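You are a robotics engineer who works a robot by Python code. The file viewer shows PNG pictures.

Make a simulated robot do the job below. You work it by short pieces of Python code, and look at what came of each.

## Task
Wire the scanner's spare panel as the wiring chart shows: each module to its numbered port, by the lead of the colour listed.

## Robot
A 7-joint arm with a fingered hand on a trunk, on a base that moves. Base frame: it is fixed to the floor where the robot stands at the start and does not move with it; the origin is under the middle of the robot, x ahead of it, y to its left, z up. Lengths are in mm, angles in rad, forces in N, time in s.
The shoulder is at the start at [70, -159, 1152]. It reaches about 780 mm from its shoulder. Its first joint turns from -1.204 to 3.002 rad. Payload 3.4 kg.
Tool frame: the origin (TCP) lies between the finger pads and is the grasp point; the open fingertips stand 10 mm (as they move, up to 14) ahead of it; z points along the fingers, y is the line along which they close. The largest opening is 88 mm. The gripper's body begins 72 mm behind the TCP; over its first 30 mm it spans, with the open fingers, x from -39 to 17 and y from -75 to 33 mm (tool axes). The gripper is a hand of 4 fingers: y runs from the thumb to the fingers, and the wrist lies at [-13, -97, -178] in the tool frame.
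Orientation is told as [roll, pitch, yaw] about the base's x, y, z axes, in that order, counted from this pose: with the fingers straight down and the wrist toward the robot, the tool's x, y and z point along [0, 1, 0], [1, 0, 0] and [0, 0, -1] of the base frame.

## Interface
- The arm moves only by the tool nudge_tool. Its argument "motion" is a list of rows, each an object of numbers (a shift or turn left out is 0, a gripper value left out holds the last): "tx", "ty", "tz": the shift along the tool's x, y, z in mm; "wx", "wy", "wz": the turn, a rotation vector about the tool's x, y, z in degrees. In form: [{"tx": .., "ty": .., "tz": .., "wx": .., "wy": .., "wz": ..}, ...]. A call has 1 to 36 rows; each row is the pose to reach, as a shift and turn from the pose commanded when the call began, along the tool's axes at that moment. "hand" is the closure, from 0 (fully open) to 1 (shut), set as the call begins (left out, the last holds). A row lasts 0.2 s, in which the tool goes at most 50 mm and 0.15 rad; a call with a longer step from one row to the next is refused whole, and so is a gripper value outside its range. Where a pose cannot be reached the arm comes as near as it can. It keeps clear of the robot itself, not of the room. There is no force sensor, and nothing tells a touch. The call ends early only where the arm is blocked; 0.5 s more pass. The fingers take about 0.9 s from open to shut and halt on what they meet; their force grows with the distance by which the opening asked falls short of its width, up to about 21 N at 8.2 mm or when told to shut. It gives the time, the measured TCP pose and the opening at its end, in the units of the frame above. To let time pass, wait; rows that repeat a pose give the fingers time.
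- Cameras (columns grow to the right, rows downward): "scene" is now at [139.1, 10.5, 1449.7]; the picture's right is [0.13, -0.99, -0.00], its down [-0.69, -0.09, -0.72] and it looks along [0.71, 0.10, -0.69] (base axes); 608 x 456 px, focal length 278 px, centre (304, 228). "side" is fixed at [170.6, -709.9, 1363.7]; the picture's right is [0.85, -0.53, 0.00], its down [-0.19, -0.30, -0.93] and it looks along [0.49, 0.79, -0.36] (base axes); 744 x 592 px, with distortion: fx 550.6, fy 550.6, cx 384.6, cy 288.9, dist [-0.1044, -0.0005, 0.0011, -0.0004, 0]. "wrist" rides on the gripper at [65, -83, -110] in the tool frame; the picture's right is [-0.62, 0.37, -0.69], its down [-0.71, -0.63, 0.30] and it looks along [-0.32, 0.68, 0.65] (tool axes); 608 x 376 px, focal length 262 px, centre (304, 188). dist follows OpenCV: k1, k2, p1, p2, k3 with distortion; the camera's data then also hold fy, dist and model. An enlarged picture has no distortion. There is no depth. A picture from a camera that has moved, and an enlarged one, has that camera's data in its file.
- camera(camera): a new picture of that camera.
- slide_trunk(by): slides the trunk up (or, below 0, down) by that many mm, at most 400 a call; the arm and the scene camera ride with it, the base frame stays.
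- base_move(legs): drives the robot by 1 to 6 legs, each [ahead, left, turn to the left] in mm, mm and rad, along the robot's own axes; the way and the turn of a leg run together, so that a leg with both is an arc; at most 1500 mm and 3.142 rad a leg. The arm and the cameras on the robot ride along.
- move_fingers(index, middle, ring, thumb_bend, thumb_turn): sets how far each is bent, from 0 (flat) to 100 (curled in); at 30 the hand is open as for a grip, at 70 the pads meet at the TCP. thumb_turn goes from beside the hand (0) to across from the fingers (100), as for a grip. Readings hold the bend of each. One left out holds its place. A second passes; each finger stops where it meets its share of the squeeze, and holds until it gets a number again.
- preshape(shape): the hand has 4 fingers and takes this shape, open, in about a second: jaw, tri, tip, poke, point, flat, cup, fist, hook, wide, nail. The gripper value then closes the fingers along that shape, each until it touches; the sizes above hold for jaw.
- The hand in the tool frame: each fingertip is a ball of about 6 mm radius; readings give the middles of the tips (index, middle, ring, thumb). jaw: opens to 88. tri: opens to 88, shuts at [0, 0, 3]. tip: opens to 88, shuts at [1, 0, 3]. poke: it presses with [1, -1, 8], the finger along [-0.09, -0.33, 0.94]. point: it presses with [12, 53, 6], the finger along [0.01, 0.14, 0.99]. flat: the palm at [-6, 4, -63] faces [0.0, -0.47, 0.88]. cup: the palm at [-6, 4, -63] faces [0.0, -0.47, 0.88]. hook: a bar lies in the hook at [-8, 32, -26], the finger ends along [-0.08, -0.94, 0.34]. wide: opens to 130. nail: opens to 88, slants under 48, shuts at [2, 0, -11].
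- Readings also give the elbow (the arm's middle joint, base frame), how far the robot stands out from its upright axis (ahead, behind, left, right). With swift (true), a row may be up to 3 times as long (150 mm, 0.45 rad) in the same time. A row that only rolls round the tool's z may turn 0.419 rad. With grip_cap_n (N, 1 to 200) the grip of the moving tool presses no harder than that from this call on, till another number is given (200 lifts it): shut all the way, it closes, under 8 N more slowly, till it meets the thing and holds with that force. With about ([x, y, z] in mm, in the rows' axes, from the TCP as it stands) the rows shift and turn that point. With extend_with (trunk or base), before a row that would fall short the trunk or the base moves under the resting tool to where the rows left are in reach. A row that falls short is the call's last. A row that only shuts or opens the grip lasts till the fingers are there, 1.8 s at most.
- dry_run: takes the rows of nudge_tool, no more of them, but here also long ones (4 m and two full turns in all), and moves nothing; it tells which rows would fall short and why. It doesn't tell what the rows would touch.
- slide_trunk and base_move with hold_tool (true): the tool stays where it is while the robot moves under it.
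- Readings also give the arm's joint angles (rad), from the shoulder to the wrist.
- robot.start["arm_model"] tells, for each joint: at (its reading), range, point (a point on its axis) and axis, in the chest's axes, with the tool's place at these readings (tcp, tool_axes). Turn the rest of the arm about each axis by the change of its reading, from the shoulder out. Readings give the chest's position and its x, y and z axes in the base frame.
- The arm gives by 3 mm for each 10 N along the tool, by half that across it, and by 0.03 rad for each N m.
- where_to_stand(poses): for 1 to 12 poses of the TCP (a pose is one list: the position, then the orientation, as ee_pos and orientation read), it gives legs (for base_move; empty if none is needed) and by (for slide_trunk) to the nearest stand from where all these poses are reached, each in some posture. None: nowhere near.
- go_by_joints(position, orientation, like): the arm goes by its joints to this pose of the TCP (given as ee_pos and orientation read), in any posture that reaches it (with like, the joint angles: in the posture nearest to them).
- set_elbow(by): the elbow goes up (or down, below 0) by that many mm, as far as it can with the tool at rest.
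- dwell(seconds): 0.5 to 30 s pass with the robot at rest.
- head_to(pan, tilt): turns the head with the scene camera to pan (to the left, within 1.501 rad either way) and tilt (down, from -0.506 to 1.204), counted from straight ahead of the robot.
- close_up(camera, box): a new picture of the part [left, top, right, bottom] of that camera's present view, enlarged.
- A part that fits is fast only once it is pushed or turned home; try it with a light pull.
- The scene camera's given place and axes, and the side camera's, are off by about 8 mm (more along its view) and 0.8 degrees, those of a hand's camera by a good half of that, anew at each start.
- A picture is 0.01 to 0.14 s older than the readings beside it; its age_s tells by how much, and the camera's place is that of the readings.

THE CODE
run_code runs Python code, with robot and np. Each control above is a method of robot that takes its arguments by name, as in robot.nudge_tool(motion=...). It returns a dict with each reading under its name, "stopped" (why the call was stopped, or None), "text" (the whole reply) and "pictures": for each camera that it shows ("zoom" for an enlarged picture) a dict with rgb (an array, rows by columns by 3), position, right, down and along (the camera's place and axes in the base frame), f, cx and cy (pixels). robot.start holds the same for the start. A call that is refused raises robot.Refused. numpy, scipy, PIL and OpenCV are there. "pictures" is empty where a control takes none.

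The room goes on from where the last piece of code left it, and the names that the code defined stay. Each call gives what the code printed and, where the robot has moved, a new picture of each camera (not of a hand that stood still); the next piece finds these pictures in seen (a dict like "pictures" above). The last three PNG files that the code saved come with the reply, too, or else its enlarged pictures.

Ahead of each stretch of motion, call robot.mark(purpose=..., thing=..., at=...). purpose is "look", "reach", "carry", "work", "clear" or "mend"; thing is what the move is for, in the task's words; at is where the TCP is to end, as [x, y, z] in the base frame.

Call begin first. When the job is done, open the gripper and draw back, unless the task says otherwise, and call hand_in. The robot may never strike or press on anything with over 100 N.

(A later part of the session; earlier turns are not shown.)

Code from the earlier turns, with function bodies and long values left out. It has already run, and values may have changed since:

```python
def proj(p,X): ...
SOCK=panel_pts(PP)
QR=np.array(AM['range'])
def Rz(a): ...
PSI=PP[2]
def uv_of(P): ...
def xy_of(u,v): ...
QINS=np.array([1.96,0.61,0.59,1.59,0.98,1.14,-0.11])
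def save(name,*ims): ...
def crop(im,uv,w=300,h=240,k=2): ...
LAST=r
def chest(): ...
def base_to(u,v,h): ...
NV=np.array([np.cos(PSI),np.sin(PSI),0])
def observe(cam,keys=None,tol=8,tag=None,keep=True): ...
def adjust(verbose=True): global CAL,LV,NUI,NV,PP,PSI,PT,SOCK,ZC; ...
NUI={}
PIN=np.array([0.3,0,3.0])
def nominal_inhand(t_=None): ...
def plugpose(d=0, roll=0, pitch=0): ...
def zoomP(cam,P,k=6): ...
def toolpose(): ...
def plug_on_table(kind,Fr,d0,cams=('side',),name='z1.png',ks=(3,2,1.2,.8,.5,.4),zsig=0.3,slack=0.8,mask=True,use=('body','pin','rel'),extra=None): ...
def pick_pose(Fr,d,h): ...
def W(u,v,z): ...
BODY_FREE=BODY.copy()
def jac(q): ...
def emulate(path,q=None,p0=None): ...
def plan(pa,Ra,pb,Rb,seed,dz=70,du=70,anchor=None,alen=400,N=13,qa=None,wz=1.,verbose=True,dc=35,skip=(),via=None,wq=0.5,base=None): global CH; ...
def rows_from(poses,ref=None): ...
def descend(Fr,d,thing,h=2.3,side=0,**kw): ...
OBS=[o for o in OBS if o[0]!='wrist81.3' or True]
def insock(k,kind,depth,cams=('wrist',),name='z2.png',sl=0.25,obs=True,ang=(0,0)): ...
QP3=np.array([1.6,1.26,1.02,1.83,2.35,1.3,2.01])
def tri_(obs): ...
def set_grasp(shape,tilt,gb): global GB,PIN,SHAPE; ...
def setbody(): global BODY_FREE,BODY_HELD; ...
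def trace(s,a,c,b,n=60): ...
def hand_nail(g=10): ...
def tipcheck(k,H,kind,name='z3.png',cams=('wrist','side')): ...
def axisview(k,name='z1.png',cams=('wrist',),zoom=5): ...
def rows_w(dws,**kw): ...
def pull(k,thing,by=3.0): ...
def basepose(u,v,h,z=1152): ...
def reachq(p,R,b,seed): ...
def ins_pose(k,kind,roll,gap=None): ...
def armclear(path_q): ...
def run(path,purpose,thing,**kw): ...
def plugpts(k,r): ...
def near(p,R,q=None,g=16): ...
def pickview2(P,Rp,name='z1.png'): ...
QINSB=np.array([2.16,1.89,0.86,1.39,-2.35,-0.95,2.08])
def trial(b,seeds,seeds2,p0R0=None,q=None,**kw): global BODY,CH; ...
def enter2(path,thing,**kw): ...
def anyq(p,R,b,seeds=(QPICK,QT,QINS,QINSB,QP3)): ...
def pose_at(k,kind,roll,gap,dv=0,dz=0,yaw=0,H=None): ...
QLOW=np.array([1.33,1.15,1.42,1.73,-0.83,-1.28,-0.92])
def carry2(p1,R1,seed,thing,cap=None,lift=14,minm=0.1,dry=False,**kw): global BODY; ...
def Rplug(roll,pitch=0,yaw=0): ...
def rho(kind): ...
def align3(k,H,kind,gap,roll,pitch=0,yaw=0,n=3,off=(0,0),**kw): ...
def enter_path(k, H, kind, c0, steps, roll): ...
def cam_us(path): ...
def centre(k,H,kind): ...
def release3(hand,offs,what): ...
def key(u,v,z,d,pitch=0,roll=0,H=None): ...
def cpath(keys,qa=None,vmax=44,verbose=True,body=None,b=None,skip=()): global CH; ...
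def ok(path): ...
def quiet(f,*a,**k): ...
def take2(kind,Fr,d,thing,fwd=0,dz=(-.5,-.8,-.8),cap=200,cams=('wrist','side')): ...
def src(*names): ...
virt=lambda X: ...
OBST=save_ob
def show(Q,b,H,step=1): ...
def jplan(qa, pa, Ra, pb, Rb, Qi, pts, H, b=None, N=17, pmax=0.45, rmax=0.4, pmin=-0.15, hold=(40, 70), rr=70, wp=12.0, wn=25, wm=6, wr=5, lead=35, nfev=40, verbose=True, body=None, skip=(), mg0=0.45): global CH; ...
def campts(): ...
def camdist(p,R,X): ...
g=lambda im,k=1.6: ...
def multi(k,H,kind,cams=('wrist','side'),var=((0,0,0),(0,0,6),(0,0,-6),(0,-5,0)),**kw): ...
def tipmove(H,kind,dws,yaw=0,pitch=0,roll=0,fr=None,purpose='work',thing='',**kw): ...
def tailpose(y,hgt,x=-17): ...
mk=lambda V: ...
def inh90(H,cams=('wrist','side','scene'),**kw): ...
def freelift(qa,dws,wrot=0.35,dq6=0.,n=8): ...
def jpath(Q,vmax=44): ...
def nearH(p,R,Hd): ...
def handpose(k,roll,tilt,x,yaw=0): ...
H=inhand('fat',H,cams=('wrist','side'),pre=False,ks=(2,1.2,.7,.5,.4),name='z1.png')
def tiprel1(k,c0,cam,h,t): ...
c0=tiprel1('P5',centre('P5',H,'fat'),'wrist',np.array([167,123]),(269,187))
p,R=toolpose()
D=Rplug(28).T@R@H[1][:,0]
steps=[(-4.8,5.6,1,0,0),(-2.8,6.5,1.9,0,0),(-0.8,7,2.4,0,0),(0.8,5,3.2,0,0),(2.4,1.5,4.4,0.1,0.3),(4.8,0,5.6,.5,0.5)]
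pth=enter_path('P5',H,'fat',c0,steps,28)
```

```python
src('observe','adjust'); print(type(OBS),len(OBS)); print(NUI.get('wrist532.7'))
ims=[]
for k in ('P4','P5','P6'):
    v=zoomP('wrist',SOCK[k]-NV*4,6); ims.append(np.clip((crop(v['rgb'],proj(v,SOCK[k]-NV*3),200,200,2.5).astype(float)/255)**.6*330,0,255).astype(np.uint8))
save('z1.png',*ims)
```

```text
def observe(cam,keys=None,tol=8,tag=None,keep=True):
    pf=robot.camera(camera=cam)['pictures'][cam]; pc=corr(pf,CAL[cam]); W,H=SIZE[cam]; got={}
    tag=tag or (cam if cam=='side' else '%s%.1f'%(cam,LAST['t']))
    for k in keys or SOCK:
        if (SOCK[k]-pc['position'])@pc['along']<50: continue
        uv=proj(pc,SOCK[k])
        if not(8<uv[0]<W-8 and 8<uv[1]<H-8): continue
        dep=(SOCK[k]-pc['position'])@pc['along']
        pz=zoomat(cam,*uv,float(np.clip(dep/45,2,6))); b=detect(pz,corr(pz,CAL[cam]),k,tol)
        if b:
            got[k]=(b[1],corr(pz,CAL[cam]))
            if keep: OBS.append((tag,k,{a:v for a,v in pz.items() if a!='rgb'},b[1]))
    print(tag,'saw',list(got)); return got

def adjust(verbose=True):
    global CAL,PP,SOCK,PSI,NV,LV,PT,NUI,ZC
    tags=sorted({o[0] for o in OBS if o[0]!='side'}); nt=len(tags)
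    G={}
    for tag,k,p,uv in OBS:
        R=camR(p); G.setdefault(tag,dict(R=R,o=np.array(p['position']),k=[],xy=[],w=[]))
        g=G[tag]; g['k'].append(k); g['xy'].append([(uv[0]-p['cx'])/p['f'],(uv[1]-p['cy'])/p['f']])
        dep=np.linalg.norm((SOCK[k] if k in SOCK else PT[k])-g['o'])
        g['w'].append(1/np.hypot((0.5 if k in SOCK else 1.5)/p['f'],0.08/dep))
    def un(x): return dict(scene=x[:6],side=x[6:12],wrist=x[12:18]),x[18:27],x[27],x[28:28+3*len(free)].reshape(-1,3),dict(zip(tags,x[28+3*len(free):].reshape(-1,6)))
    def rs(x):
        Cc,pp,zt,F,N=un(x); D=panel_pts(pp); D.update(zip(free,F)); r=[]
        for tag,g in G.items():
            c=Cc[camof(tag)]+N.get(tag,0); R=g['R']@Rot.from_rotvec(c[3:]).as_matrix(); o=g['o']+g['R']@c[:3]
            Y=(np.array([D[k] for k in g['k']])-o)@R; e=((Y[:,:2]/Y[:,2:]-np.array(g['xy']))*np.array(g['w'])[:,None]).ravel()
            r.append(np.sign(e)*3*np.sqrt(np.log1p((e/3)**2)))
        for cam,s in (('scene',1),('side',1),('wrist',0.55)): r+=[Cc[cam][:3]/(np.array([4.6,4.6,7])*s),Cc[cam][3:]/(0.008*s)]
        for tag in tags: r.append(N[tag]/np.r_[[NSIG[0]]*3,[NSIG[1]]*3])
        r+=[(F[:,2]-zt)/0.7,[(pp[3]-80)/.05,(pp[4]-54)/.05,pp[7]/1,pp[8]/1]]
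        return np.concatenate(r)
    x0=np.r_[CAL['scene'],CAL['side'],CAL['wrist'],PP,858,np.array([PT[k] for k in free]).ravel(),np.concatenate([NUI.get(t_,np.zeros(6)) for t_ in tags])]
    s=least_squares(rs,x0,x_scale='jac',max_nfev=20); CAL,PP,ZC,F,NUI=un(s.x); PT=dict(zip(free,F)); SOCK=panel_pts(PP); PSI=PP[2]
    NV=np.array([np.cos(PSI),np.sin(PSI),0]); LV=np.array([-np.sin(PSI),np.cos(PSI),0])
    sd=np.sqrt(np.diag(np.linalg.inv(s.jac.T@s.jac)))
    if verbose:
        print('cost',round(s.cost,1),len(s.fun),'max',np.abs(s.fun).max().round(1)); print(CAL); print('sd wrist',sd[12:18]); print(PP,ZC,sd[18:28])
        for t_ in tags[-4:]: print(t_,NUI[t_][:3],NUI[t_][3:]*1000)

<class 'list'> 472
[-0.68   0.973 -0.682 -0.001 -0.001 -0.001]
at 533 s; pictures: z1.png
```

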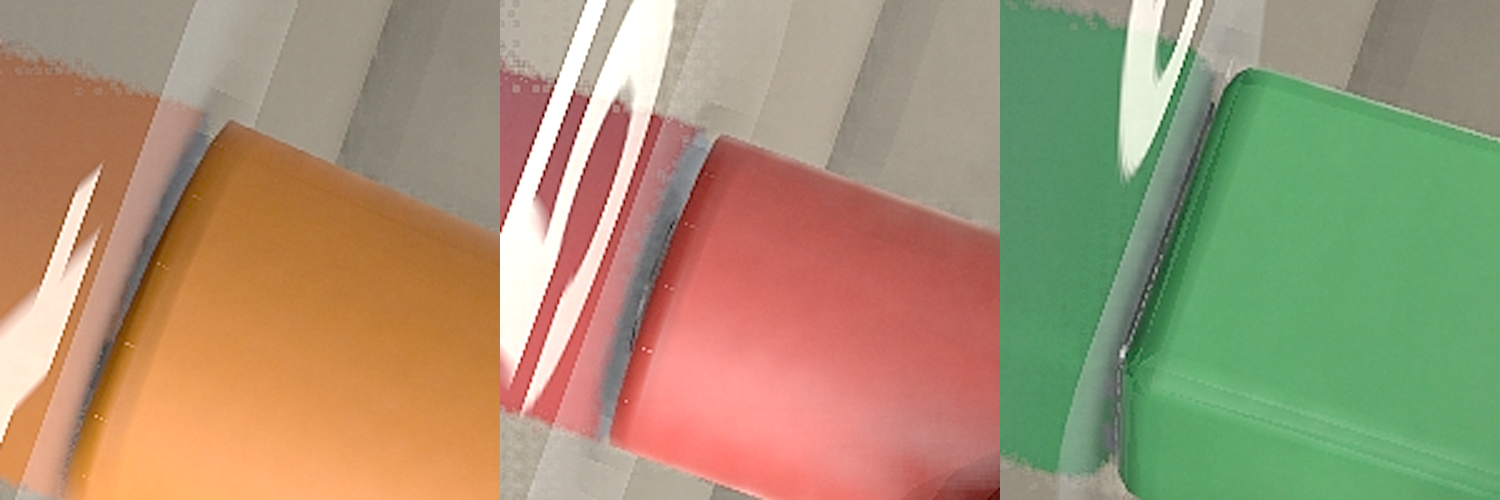

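```python
OBS[:]=[o for o in OBS if o[0]!='wrist532.7']; adjust(False)
pull('P5','red lead plug in port 5',by=4.5)
ims=[]
for k in ('P4','P5'):
    v=zoomP('wrist',SOCK[k]-NV*4,6); ims.append(np.clip((crop(v['rgb'],proj(v,SOCK[k]-NV*3),200,200,2.5).astype(float)/255)**.6*330,0,255).astype(np.uint8))
save('z1.png',*ims)
s=zoomP('side',W(-230,30,870),2.6); c=zoomP('scene',W(-230,50,860),2.6); save('z3.png',s['rgb'],c['rgb'])
```

```text
t 533.7 pos [894.0, 100.9, 890.6] ori [0.617, 0.499, -1.62] gap 2.9 q [1.347, 1.367, 1.539, 1.419, 1.028, 1.115, -0.372] elbow [535.9, -11.3, 1132.2] chest [178.9, 267.1, 1152.6] tips [2.7, 6.8, -9.9] [0.9, -10.5, -11.6]  ["joints allow a turn about the tool's z of: [1.745, -3.665]"]
went [-1.35 -0.73 -0.83] lag [-3.2  1.   0.6] camera u -4.3
at 534 s; pictures: scene, wrist, side, z2.png, z1.png, z3.png
```

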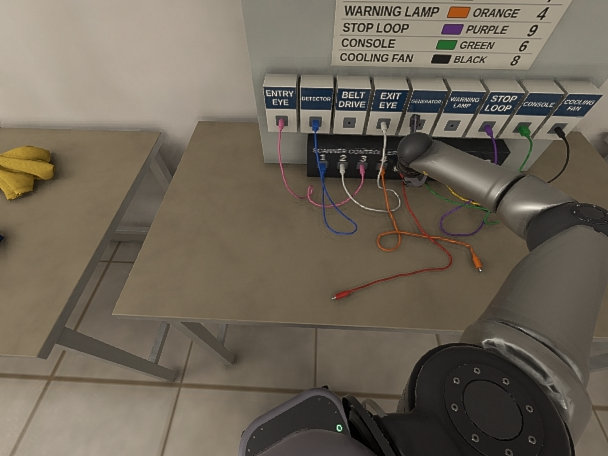

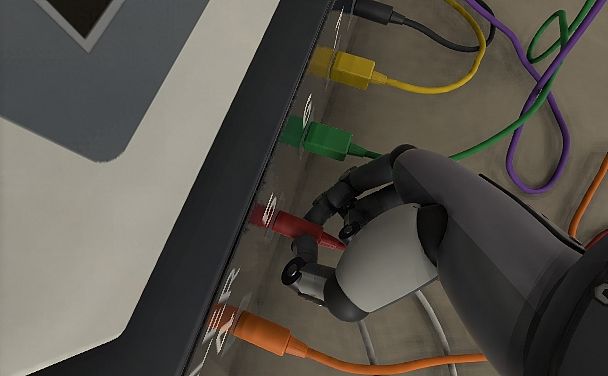

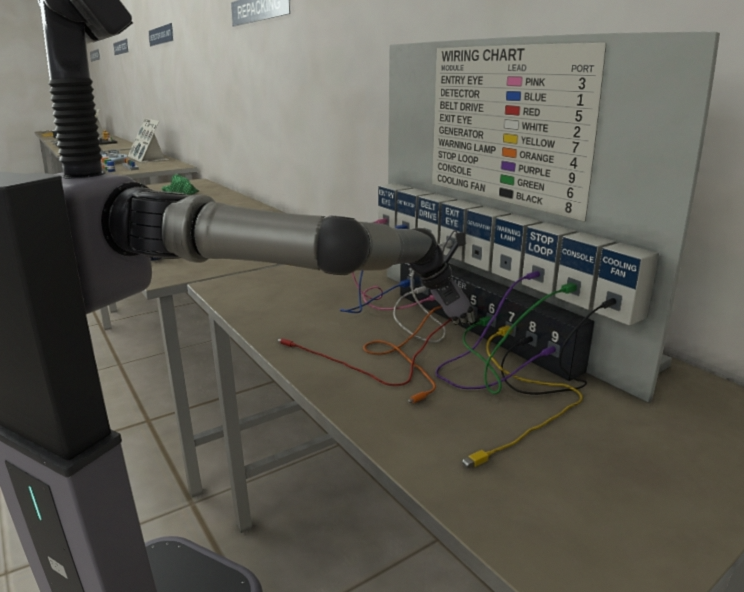

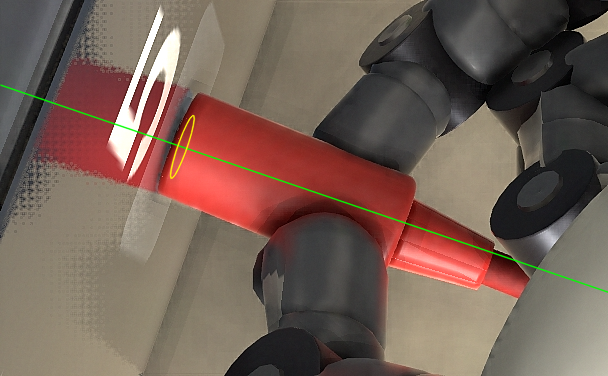

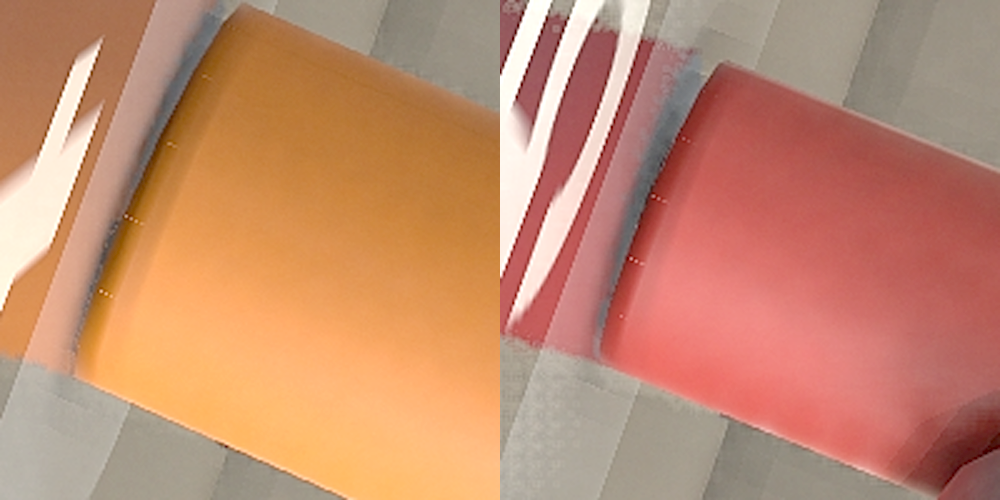

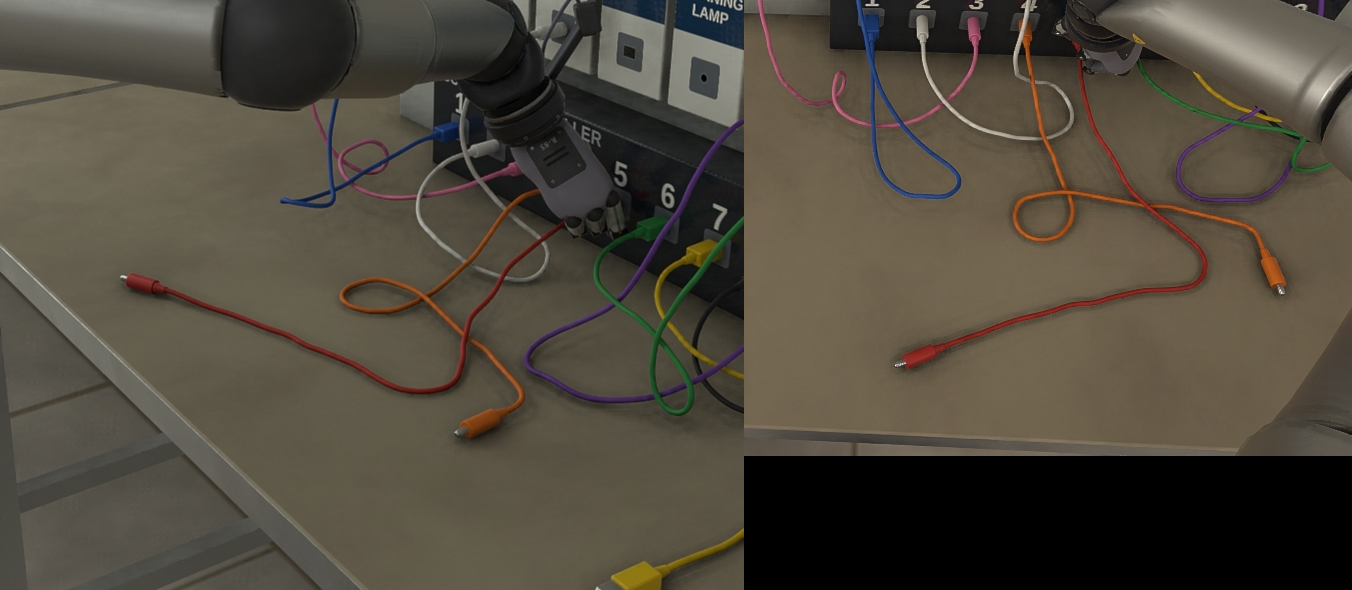

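```python
OBST['plugs']=np.concatenate([OBST['plugs'],plugpts('P5',6)])
OBST['red']=trace(s,[(563,226),(535,245),(508,268),(490,298),(470,322),(464,350),(460,375),(445,389),(410,391),(380,381),(340,358),(290,338),(230,315),(168,291)],c,[(338,60),(341,90),(355,130),(378,170),(400,200),(430,226),(455,250),(460,272),(445,288),(390,292),(340,303),(280,318),(200,346)])
OBST['orange']=trace(s,[(538,193),(505,210),(480,245),(450,277),(425,297),(395,309),(360,309),(342,297),(360,283),(395,281),(425,296),(460,332),(495,360),(520,388),(520,402),(500,413),(458,433)],c,[(284,40),(290,80),(298,125),(312,165),(325,197),(326,222),(305,240),(280,236),(271,215),(288,197),(322,193),(380,201),(430,208),(480,217),(510,230),(522,255),(538,291)])
X1,e1=tri_([(s,(127,279)),(c,(905-744,362))]); print(uv_of(X1),e1)
Fr,d=plug_on_table('fat',np.r_[X1[:2],ZC],PSI+np.radians(112),cams=('side','scene'),name='z1.png',ks=(5,3,2,1.2,.8,.5),mask=False)
X2,e2=tri_([(s,(466,429)),(c,(535,284))]); Fo,do=plug_on_table('fat',np.r_[X2[:2],ZC],PSI+np.radians(185),cams=('side','scene'),name='z2.png',ks=(5,3,2,1.2,.8,.5),mask=False)
Fy,dy=plug_on_table('usb',W(-305,-325,ZC),PSI+np.radians(165),cams=('side',),name='z3.png',ks=(8,5,3,2,1.2,.8,.5),mask=False)
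```

```text
[(-55, 2, 895), (-90, 0, 885), (-133, -11, 874), (-171, -30, 863), (-203, -53, 857), (-230, -80, 850), (-266, -82, 849), (-283, -57, 851), (-288, -18, 851), (-298, 20, 850), (-309, 59, 849), (-323, 97, 850), (-339, 134, 852)]
[(-35, 56, 901), (-78, 52, 893), (-117, 42, 871), (-156, 32, 858), (-204, 24, 852), (-233, 42, 852), (-217, 73, 851), (-193, 44, 860), (-195, 0, 863), (-193, -40, 852), (-201, -83, 854), (-215, -121, 860), (-246, -143, 855), (-283, -146, 855)]
[-363.788  182.945] [np.float64(0.9), np.float64(0.9)]
plug [535.31 257.27 855.42] uv [-362.  183.] deg 118.5 scale -0.004 slack [-0.07 -0.01] sd [0.18 0.46 0.24 0.  ] rms 0.72 163
plug [640.73 -65.25 855.38] uv [-277. -146.] deg 187.4 scale 0.009 slack [-0.3   0.03] sd [0.23 0.3  0.23 0.  ] rms 0.68 164
plug [ 620.35 -243.65  855.44] uv [-309. -323.] deg 180.6 scale 0.005 slack [] sd [0.27 0.28 0.3  0.  ] rms 0.63 98
at 534 s; pictures: z1.png, z2.png, z3.png
```

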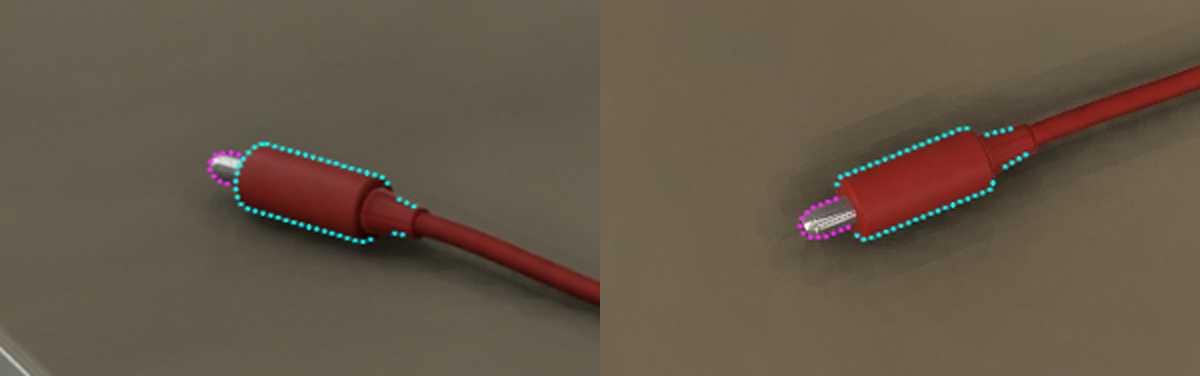

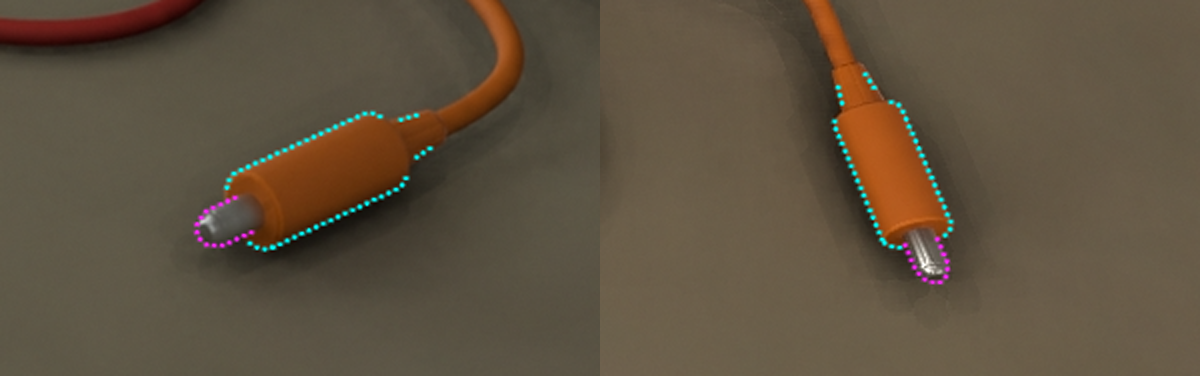

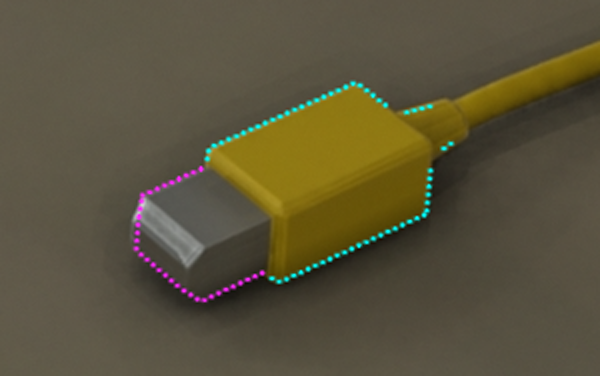

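```python
set_grasp('nail',33,19.5); T_=dict(red=(pick_pose(Fr,d,2),[np.array([1.5,1.6,1.0,2.2,.3,.4,-1.2]),np.array([1.5,1.6,1.0,2.1,-.5,-.5,-.5])]),M2=(ins_pose('M2','fat',0),[QINS]),org=(pick_pose(Fo,do,2),[QLOW,np.array([1.3,1.8,1.5,1.3,-.9,-1.7,-.9]),QP3]),M5=(ins_pose('M5','fat',0),[QINS,QINSB]))
set_grasp('tip',38,19); T_.update(yel=(pick_pose(Fy,dy,2),[QLOW,np.array([1.3,2,1.5,1.0,-.9,-1.7,-.9]),QP3]),M4=(ins_pose('M4','usb',0),[QINS,QINSB])); set_grasp('nail',35,19.5); setbody()
for bb in ((-721,215,.5),(-720,60,.45),(-720,0,.45),(-700,-40,.45),(-690,0,.3),(-730,-20,.3),(-700,-80,.4),(-680,-60,.55)):
    b=basepose(*bb,z=1155); out=[]
    for n,((pp,RR),sds) in T_.items():
        m_,q_=max((reachq(pp,RR,b,s_) for s_ in sds),key=lambda x:x[0]); out.append('%s %.2f sv%.2f q2 %.1f q4 %.1f q6 %.1f'%(n,m_,np.linalg.svd(jac(q_)[0])[1][-1],q_[1],q_[3],q_[5]))
    print(bb); print('   '+' | '.join(out))
```

```text
(-721, 215, 0.5)
   red 0.12 sv0.09 q2 1.9 q4 2.4 q6 0.1 | M2 0.66 sv0.30 q2 0.6 q4 1.3 q6 1.3 | org -1.00 sv0.02 q2 1.2 q4 0.3 q6 -2.0 | M5 0.62 sv0.31 q2 1.3 q4 1.4 q6 1.4 | yel -1.00 sv0.01 q2 1.3 q4 0.1 q6 -2.0 | M4 0.56 sv0.34 q2 1.2 q4 1.5 q6 1.5
(-720, 60, 0.45)
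   red 0.13 sv0.26 q2 1.2 q4 2.4 q6 0.7 | M2 0.45 sv0.11 q2 0.1 q4 0.6 q6 1.6 | org 0.49 sv0.27 q2 1.4 q4 1.2 q6 -1.5 | M5 0.69 sv0.32 q2 0.7 q4 1.4 q6 1.3 | yel -1.00 sv0.04 q2 1.2 q4 0.4 q6 -2.0 | M4 0.67 sv0.33 q2 0.5 q4 1.4 q6 1.3
(-720, 0, 0.45)
   red 0.23 sv0.36 q2 0.5 q4 2.3 q6 0.8 | M2 -1.00 sv0.03 q2 -0.2 q4 0.1 q6 1.6 | org 0.61 sv0.30 q2 1.3 q4 1.3 q6 -1.4 | M5 0.68 sv0.31 q2 0.6 q4 1.3 q6 1.3 | yel 0.24 sv0.15 q2 1.4 q4 0.8 q6 -1.8 | M4 0.63 sv0.30 q2 0.4 q4 1.2 q6 1.4
(-700, -40, 0.45)
   red 0.27 sv0.37 q2 0.4 q4 2.2 q6 0.8 | M2 -1.00 sv0.02 q2 -0.2 q4 0.1 q6 1.7 | org 0.72 sv0.33 q2 1.3 q4 1.5 q6 -1.3 | M5 0.65 sv0.32 q2 0.5 q4 1.3 q6 1.4 | yel 0.36 sv0.25 q2 1.6 q4 1.2 q6 -1.6 | M4 0.58 sv0.30 q2 0.3 q4 1.2 q6 1.4
(-690, 0, 0.3)
   red 0.24 sv0.37 q2 0.4 q4 2.3 q6 0.8 | M2 -1.00 sv0.04 q2 -0.4 q4 0.1 q6 1.6 | org 0.66 sv0.32 q2 1.2 q4 1.4 q6 -1.3 | M5 0.66 sv0.32 q2 0.4 q4 1.3 q6 1.3 | yel 0.31 sv0.21 q2 1.4 q4 1.0 q6 -1.7 | M4 0.59 sv0.31 q2 0.2 q4 1.2 q6 1.4
(-730, -20, 0.3)
   red 0.39 sv0.37 q2 0.3 q4 2.1 q6 0.7 | M2 -1.00 sv0.03 q2 -0.3 q4 0.1 q6 1.6 | org 0.61 sv0.28 q2 1.0 q4 1.2 q6 -1.4 | M5 0.64 sv0.24 q2 0.3 q4 1.0 q6 1.4 | yel 0.27 sv0.17 q2 1.2 q4 0.8 q6 -1.7 | M4 0.53 sv0.21 q2 0.1 q4 0.9 q6 1.4
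(-700, -80, 0.4)
   red 0.41 sv0.37 q2 0.3 q4 2.1 q6 0.8 | M2 -1.00 sv0.02 q2 -0.3 q4 0.1 q6 1.7 | org 0.79 sv0.33 q2 1.2 q4 1.5 q6 -1.2 | M5 0.60 sv0.29 q2 0.3 q4 1.2 q6 1.4 | yel 0.46 sv0.29 q2 1.5 q4 1.3 q6 -1.6 | M4 0.51 sv0.24 q2 0.1 q4 1.0 q6 1.5
(-680, -60, 0.55)
   red 0.22 sv0.38 q2 0.5 q4 2.3 q6 1.0 | M2 -1.00 sv0.01 q2 -0.2 q4 0.2 q6 1.7 | org 0.79 sv0.35 q2 1.5 q4 1.6 q6 -1.2 | M5 0.63 sv0.35 q2 0.5 q4 1.5 q6 1.4 | yel 0.46 sv0.32 q2 1.8 q4 1.4 q6 -1.5 | M4 0.58 sv0.33 q2 0.3 q4 1.4 q6 1.4
at 534 s; pictures: none, as the robot has not moved
```

```python
p0,R0=toolpose(); B=plugpose(); pin=p0+R0@PIN; Br=Rplug(28); print(B.T@(pin-SOCK['P5']))
set_grasp('nail',30,19.5); setbody(); BODY=BODY_FREE
HO=hand_nail(15)
seq=[(2.5,1.5,0),(2.5,3.5,0),(-1,4,5),(-12,4,17),(-34,4,34)]
rel_=[(p0+Br@np.array(x,float),R0) for x in seq]; print([nearH(p,R,HO) for p,R in rel_],cam_us(rel_))
pp,RR=pick_pose(Fr,d,26); qa=emulate(rel_)[-1]; sdR=np.array([1.5,1.8,1.1,2.35,.3,.3,-1.2]); print(reachq(*pick_pose(Fr,d,1),chest(),sdR))
path=plan(rel_[-1][0],R0,pp,RR,sdR,qa=qa,dz=90,dc=35); E=plan.em
print(np.minimum(E-QR[:,0],QR[:,1]-E).min(0).round(2),plan.clear[2].round()); armclear(E); show(E,chest(),nominal_inhand(),3)
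full=rel_+path[1:]; print(len(full),robot.dry_run(motion=rows_from(full,(p0,R0)))['text'][:300])
```

```text
[-19.791  -1.66   -1.125]
[{'plugs': (2, (2, 42, -32, 7)), 'green': (1, (2, 42, -32, 7)), 'red': (0, (-22, 0, -32, 6))}, {'plugs': (2, (2, 15, -10, 6)), 'white': (14, (-13, -62, -130, 45)), 'green': (2, (2, 42, -32, 7)), 'red': (0, (-22, 7, -31, 6))}, {'plugs': (2, (2, 15, -10, 6)), 'green': (-1, (2, 42, -32, 7)), 'red': (2, (-22, 7, -31, 6))}, {'plugs': (12, (2, 15, -10, 6)), 'green': (4, (2, 42, -32, 7)), 'red': (15, (-22, 7, -31, 6))}, {}] [ -1.8  -1.8  -5.3 -16.3 -38.3]
(np.float64(0.07159625345793552), array([ 1.019,  1.928,  1.271,  2.442,  0.229,  0.167, -1.508]))
END OUT OF REACH 0.026803528055082466
rows 24 cost 37.5 q end [ 0.69  1.99  1.61  2.5  -0.08  0.14 -1.09] emulated [ 0.7   1.99  1.61  2.5  -0.07  0.14 -1.1 ] min margin -0.02 min clear z 24 u 42 lead 18
   0 [-53. -10.] 923.0 dir [ 0.99 -0.06  0.1 ] clear z 62 u 42 lead 18 
   4 [-99.   7.] 945.0 dir [0.88 0.37 0.31] clear z 85 u 88 lead 42 
   8 [-142.   39.] 961.0 dir [0.5  0.76 0.42] clear z 100 u 117 lead 50 
   12 [-195.   77.] 981.0 dir [-0.01  0.93  0.37] clear z 123 u 160 lead 63 
   16 [-264.  130.] 1022.0 dir [-0.5   0.85  0.15] clear z 167 u 219 lead 136 
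   20 [-331.  171.] 926.0 dir [-0.52  0.86 -0.  ] clear z 77 u 281 lead 72 
   23 [-356.  169.] 871.0 dir [-0.48  0.88 -0.  ] clear z 24 u 300 lead 25 
[ 1.58  0.27  0.72 -0.02  1.85  0.83  1.9 ] [ 18.  24.  35.  38.  42.  44.  49.  48.  50.  53.  52.  55.  63.  72.  89. 113. 136. 168. 149. 110.  72.  45.  32.  25.]
arm clear of leads [ 54.  97. 130. 136. 145. 178. 202. 113.] min 54 of panel min 93
   [-53. -10.] 923.0 d 352 pitch 5 roll 28 [ 1.38  1.55  1.56  1.66  1.01  1.18 -0.38] elbow [-418. -119.] 1146.0 wrist [-166.   20.] 1088.0 sv 0.38
   [-89.   1.] 940.0 d 11 pitch 14 roll 22 [ 1.35  1.78  1.53  1.95  0.8   0.94 -0.47] elbow [-473. -150.] 1157.0 wrist [-234.    3.] 1082.0 sv 0.32
   [-120.   23.] 954.0 d 35 pitch 22 roll 13 [ 1.33  1.95  1.46  2.09  0.57  0.59 -0.61] elbow [-518. -164.] 1168.0 wrist [-281.  -21.] 1069.0 sv 0.21
   [-155.   48.] 965.0 d 61 pitch 25 roll 2 [ 1.28  2.06  1.43  2.13  0.43  0.21 -0.79] elbow [-546. -168.] 1179.0 wrist [-307.  -45.] 1061.0 sv 0.16
   [-195.   77.] 981.0 d 87 pitch 21 roll -7 [ 1.14  2.12  1.52  2.14  0.3  -0.13 -0.94] elbow [-556. -166.] 1201.0 wrist [-317.  -60.] 1067.0 sv 0.21
   [-244.  113.] 1009.0 d 110 pitch 13 roll -15 [ 0.99  2.18  1.71  2.22  0.12 -0.37 -0.99] elbow [-563. -160.] 1231.0 wrist [-325.  -49.] 1100.0 sv 0.28
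   [-312.  166.] 1009.0 d 122 pitch -1 roll -18 [ 0.9   2.29  1.84  2.53 -0.04 -0.21 -1.07] elbow [-580. -150.] 1261.0 wrist [-378.   11.] 1122.0 sv 0.26
   [-343.  170.] 896.0 d 116 pitch 0 roll -3 [ 0.73  2.05  1.65  2.51 -0.07  0.09 -1.1 ] elbow [-514. -152.] 1230.0 wrist [-394.   34.] 1037.0 sv 0.16
28 would fall short: row 23, 24, 25, 26 (row 23: joint 4 at its end (1 is at the shoulder); short by 8.0 mm and 0.017 rad; another posture of the arm reaches the last pose; with extend_with the robot looks for a place from which the rows are in reach)
fingertips at the last pose, as now bent (base fram
at 534 s; pictures: scene, wrist, side
```

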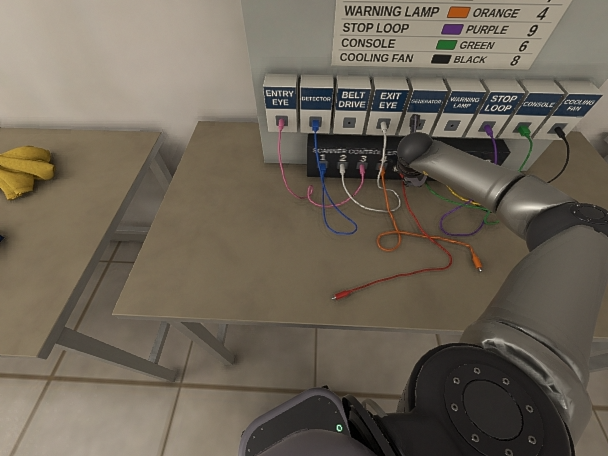

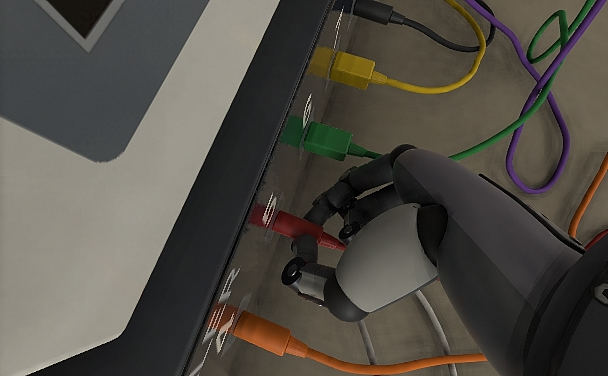

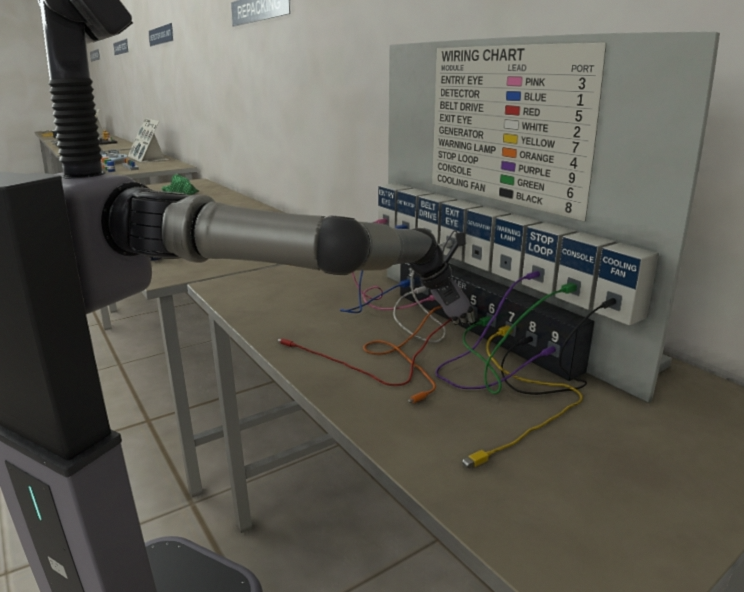

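```python
B5=(-755,100,0.5); b5=basepose(*B5,z=1155); Hn=nominal_inhand()
print(reachq(*pick_pose(Fr,d,1),b5,sdR),reachq(*pick_pose(Fr,d,26),b5,sdR),reachq(*ins_pose('M2','fat',20),b5,QINS))
seq=[(2.5,1.5,0),(2.5,4,0),(0,4.5,4),(-9,5,15),(-28,4,32)]
rel_=[(p0+Br@np.array(x,float),R0) for x in seq]
pa=cpath([rel_[-1],key(-120,5,965,15,8,20,Hn),key(-175,60,1000,45,8,10,Hn),key(-190,115,1005,62,6,4,Hn)],qa=emulate(rel_)[-1]); full=rel_+pa[1:]; print(cpath.em[-1].round(2),len(full))
if ok(full) and cpath.cl[:,0].min()>10:
    run(full,'clear','red lead plug in port 5',hand=0.80)
    p0,R0=toolpose(); c,A=chest(); T=Rz(PSI+B5[2]-np.arctan2(A[1,0],A[0,0]))
    robot.mark(purpose='reach',thing='red lead, second plug',at=(np.r_[xy_of(*B5[:2]),c[2]]+T@(p0-c)).tolist()); base_to(*B5); observe('scene',tol=8); adjust(False)
    Fr,d=plug_on_table('fat',Fr,d,cams=('side','scene'),name='z1.png',ks=(3,2,1.2,.8,.5),mask=False)
    p0,R0=toolpose(); pp,RR=pick_pose(Fr,d,26); path=plan(p0,R0,pp,RR,sdR,dz=70,dc=35); E=plan.em
    print(np.minimum(E-QR[:,0],QR[:,1]-E).min(0).round(2),plan.clear[2].round()); armclear(E)
```

```text
(np.float64(0.1632487125878237), array([ 1.495,  1.442,  0.968,  2.35 ,  0.249,  0.517, -1.275])) (np.float64(0.10820558102092903), array([ 1.456,  1.501,  1.099,  2.405,  0.429,  0.552, -1.433])) (np.float64(0.6464475139201349), array([ 1.877,  0.425,  0.912,  0.75 ,  1.604,  1.361, -0.526]))
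rows 12 q end [ 1.38  1.92  1.67  2.37  0.9   0.92 -1.21] margins [1.57 0.59 0.89 0.14 1.85 0.82 1.79] sv 0.29 max dq 0.14 min lead,z,u [21. 62. 36.]
    [(-53, -12, 931, 21), (-92, -4, 950, 42), (-133, 11, 972, 59), (-162, 38, 992, 70), (-181, 79, 1003, 63), (-188, 109, 1004, 64)]
arm clear of leads [ 49. 107. 154. 167.] min 49 of panel min 88
[ 1.38  1.92  1.67  2.37  0.9   0.92 -1.21] 16
t 537.6 pos [708.6, 206.2, 997.2] ori [0.633, 0.066, -0.421] gap 18.8 q [1.417, 1.923, 1.63, 2.388, 0.874, 0.927, -1.196] elbow [404.8, -94.6, 1166.7] chest [175.5, 267.2, 1154.8] tips [1.6, 15.8, -9.1] [1.7, -16.1, -12.1]  ["joints allow a turn about the tool's z of: [5.76, -4.189]"]
   err [-4.34  0.69  2.07] [ 0.15 -0.28 -0.14]
base [-756.186   97.532] 0.4994096673084008 [149.0, 153.3, 0.566] [438.0, 244.0, 266.0, 496.0]
t 539.2 pos [679.2, 88.7, 996.5] ori [0.635, 0.067, -0.42] gap 18.8 q [1.417, 1.923, 1.63, 2.386, 0.876, 0.925, -1.197] elbow [375.8, -213.8, 1170.0] chest [147.5, 147.8, 1156.0] tips [1.6, 15.8, -9.1] [1.7, -16.1, -12.1]  
scene539.2 saw ['M2', 'M4', 'M5', 'P6']
plug [535.4  257.32 855.35] uv [-362.  183.] deg 118.3 scale -0.005 slack [-0.34  0.09] sd [0.18 0.48 0.25 0.  ] rms 0.72 163
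rows 11 cost 1.9 q end [ 1.2   1.49  1.36  2.4   0.44  0.57 -1.45] emulated [ 1.2   1.49  1.36  2.4   0.44  0.57 -1.45] min margin 0.08 min clear z 24 u 199 lead 25
   0 [-230.   10.] 995.0 dir [0.38 0.92 0.11] clear z 145 u 199 lead 132 
   1 [-235.   28.] 990.0 dir [0.31 0.94 0.13] clear z 140 u 202 lead 123 
   2 [-244.   55.] 982.0 dir [0.18 0.97 0.15] clear z 132 u 209 lead 113 
   3 [-255.   82.] 975.0 dir [0.06 0.98 0.17] clear z 124 u 219 lead 108 
   4 [-268.  108.] 967.0 dir [-0.07  0.98  0.18] clear z 116 u 230 lead 110 
   5 [-285.  134.] 959.0 dir [-0.2   0.96  0.19] clear z 108 u 241 lead 110 
   6 [-309.  156.] 947.0 dir [-0.32  0.93  0.17] clear z 97 u 259 lead 96 
   7 [-337.  169.] 923.0 dir [-0.42  0.9   0.11] clear z 75 u 283 lead 70 
   8 [-349.  170.] 896.0 dir [-0.45  0.89  0.05] clear z 49 u 294 lead 47 
   9 [-354.  169.] 879.0 dir [-0.47  0.88  0.02] clear z 32 u 298 lead 33 
   10 [-356.  169.] 871.0 dir [-0.47  0.88 -0.  ] clear z 24 u 300 lead 25 
[1.55 0.65 0.94 0.08 1.99 1.11 1.53] [132. 123. 113. 108. 110. 110.  96.  70.  47.  33.  25.]
arm clear of leads [202. 175. 145. 102.] min 97 of panel min 272
at 539 s; pictures: scene, wrist, side, z1.png
```

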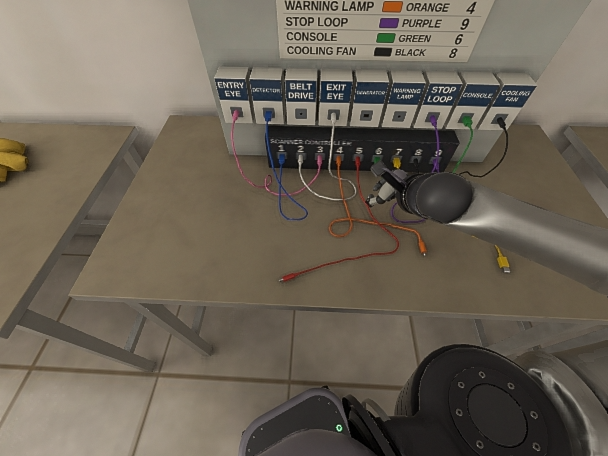

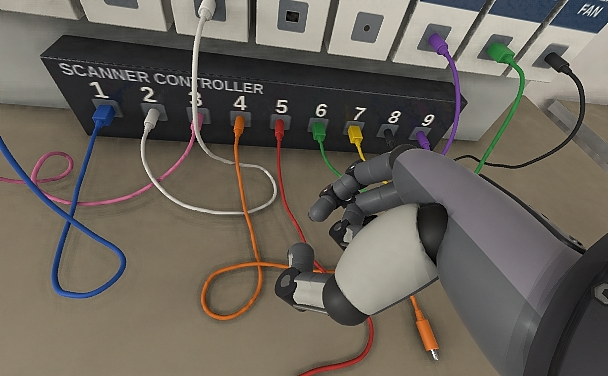

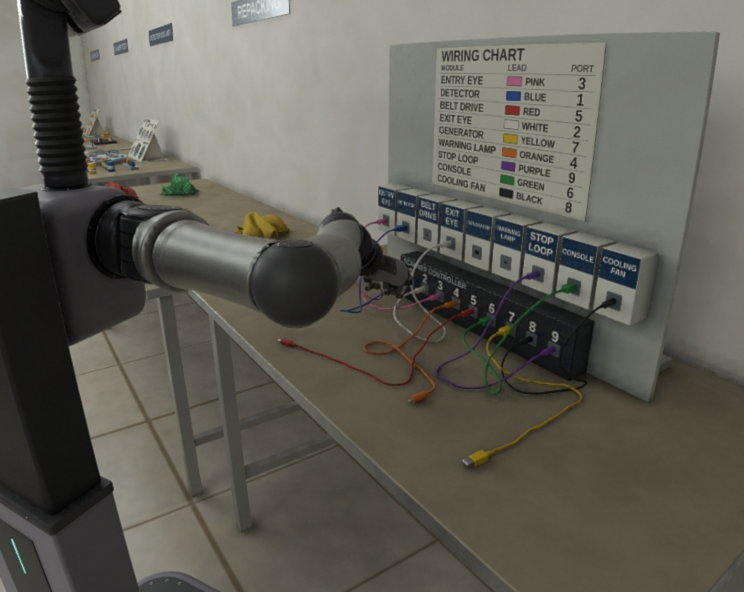

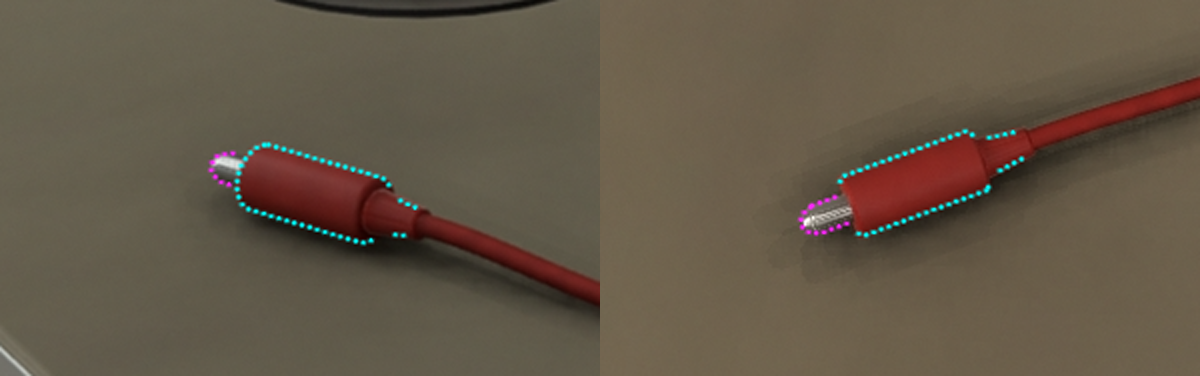

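```python
set_grasp('nail',33,19); setbody(); BODY=BODY_FREE
pp,RR=pick_pose(Fr,d,24); path=plan(p0,R0,pp,RR,sdR,dz=60,dc=35,verbose=.1); E=plan.em; print(np.minimum(E-QR[:,0],QR[:,1]-E).min(0).round(2))
if ok(path):
    run(path,'reach','red lead, second plug')
    Fr,d=plug_on_table('fat',Fr,d,cams=('wrist','side','scene'),name='z1.png',slack=2.0)
    p,R=toolpose(); tp=np.array(LAST['fingertips']); print([((p+R@t-Fr)@Rz(d)).round(1) for t in (tp[0],tp[3],PIN)])
```

```text
rows 10 cost 1.6 q end [ 1.2   1.5   1.34  2.38  0.41  0.49 -1.41] emulated [ 1.2   1.5   1.34  2.38  0.41  0.49 -1.41] min margin 0.10 min clear z 22 u 199 lead 22
[1.56 0.65 0.95 0.1  1.99 1.11 1.58]
t 542.4 pos [543.4, 246.7, 869.2] ori [0.576, 0.0, 0.497] gap 18.8 q [1.262, 1.497, 1.276, 2.379, 0.405, 0.496, -1.401] elbow [475.6, -155.9, 1134.3] chest [148.0, 149.9, 1155.9] tips [1.6, 15.8, -9.1] [1.7, -16.1, -12.1]  ["joints allow a turn about the tool's z of: [5.585, -0.349]"]
   err [ 1.15  2.09 -0.06] [0.   0.   0.18]
plug [534.22 257.15 855.49] uv [-363.  183.] deg 118.2 scale -0.003 slack [ 1.33 -0.16  0.04 -0.96] sd [0.14 0.12 0.29 0.  ] rms 0.65 172
[array([-16.3, -17.9,  20.6]), array([-18. ,  14. ,  23.1]), array([-17.3,  -2.1,  22.2])]
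at 542 s; pictures: scene, wrist, side, z1.png
```

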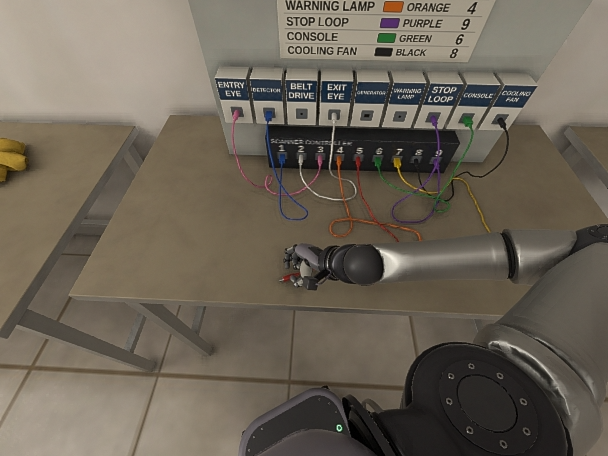

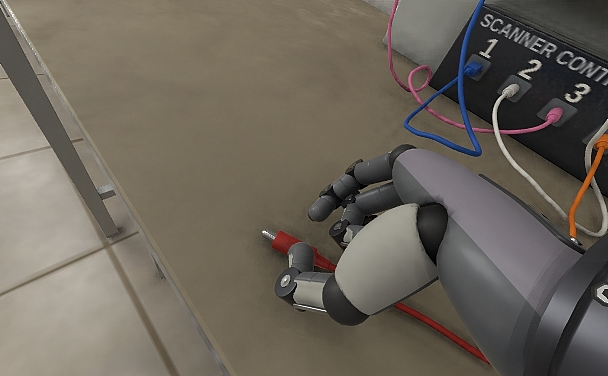

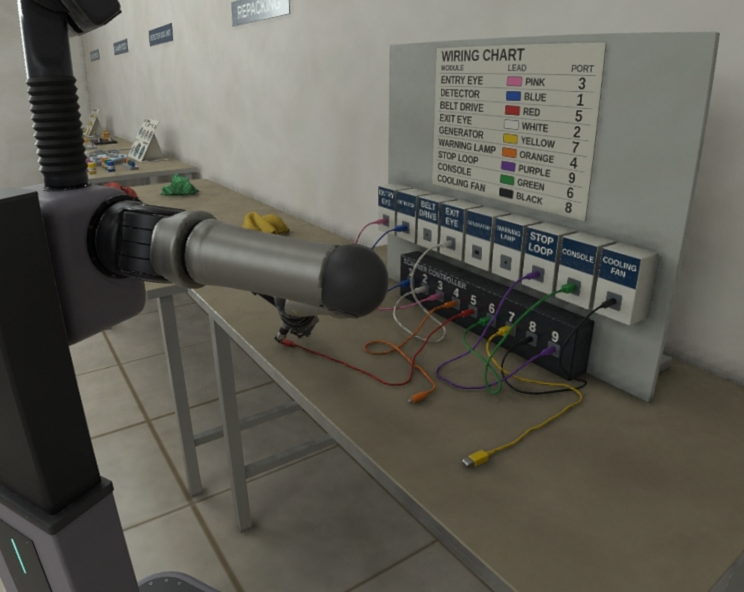

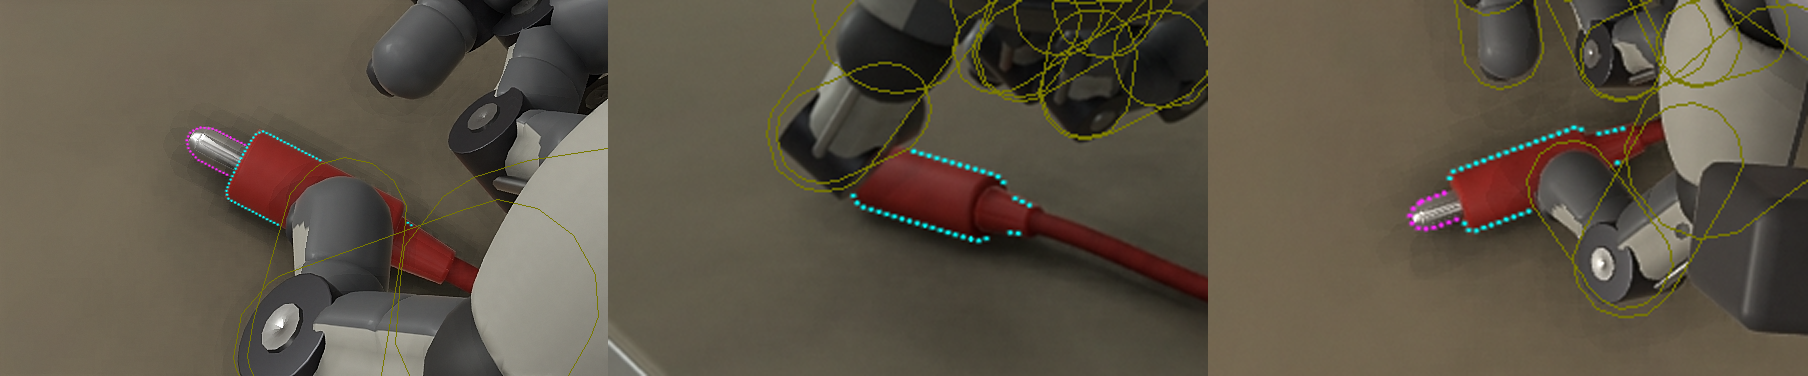

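```python
descend(Fr,d,'red lead, second plug',h=1.0,side=0.3)
Fr,d=plug_on_table('fat',Fr,d,cams=('wrist','scene'),name='z2.png',slack=2.0); print(pickview2(Fr,Rz(d)))
```

```text
t 543.5 pos [542.4, 245.1, 849.4] ori [0.576, 0.002, 0.488] gap 18.8 q [1.211, 1.466, 1.253, 2.339, 0.255, 0.476, -1.281] elbow [481.6, -152.6, 1128.9] chest [148.1, 149.9, 1155.9] tips [1.6, 15.8, -9.1] [1.7, -16.1, -12.1]  ["joints allow a turn about the tool's z of: [5.585, -3.665]"]
   err [1.08 0.53 3.06] [-0.05  0.1  -0.28]
   cam err [1.   1.32 0.96]
plug [536.   259.03 855.47] uv [-362.  184.] deg 116.4 scale 0.000 slack [1.09 0.25] sd [0.16 0.13 0.27 0.  ] rms 0.69 162
index,thumb in plug [-17.8 -15.7   0.1] [-20.1  16.1   2.7]
[-18.957   0.185   1.413]
at 544 s; pictures: scene, wrist, side, z2.png, z1.png
```

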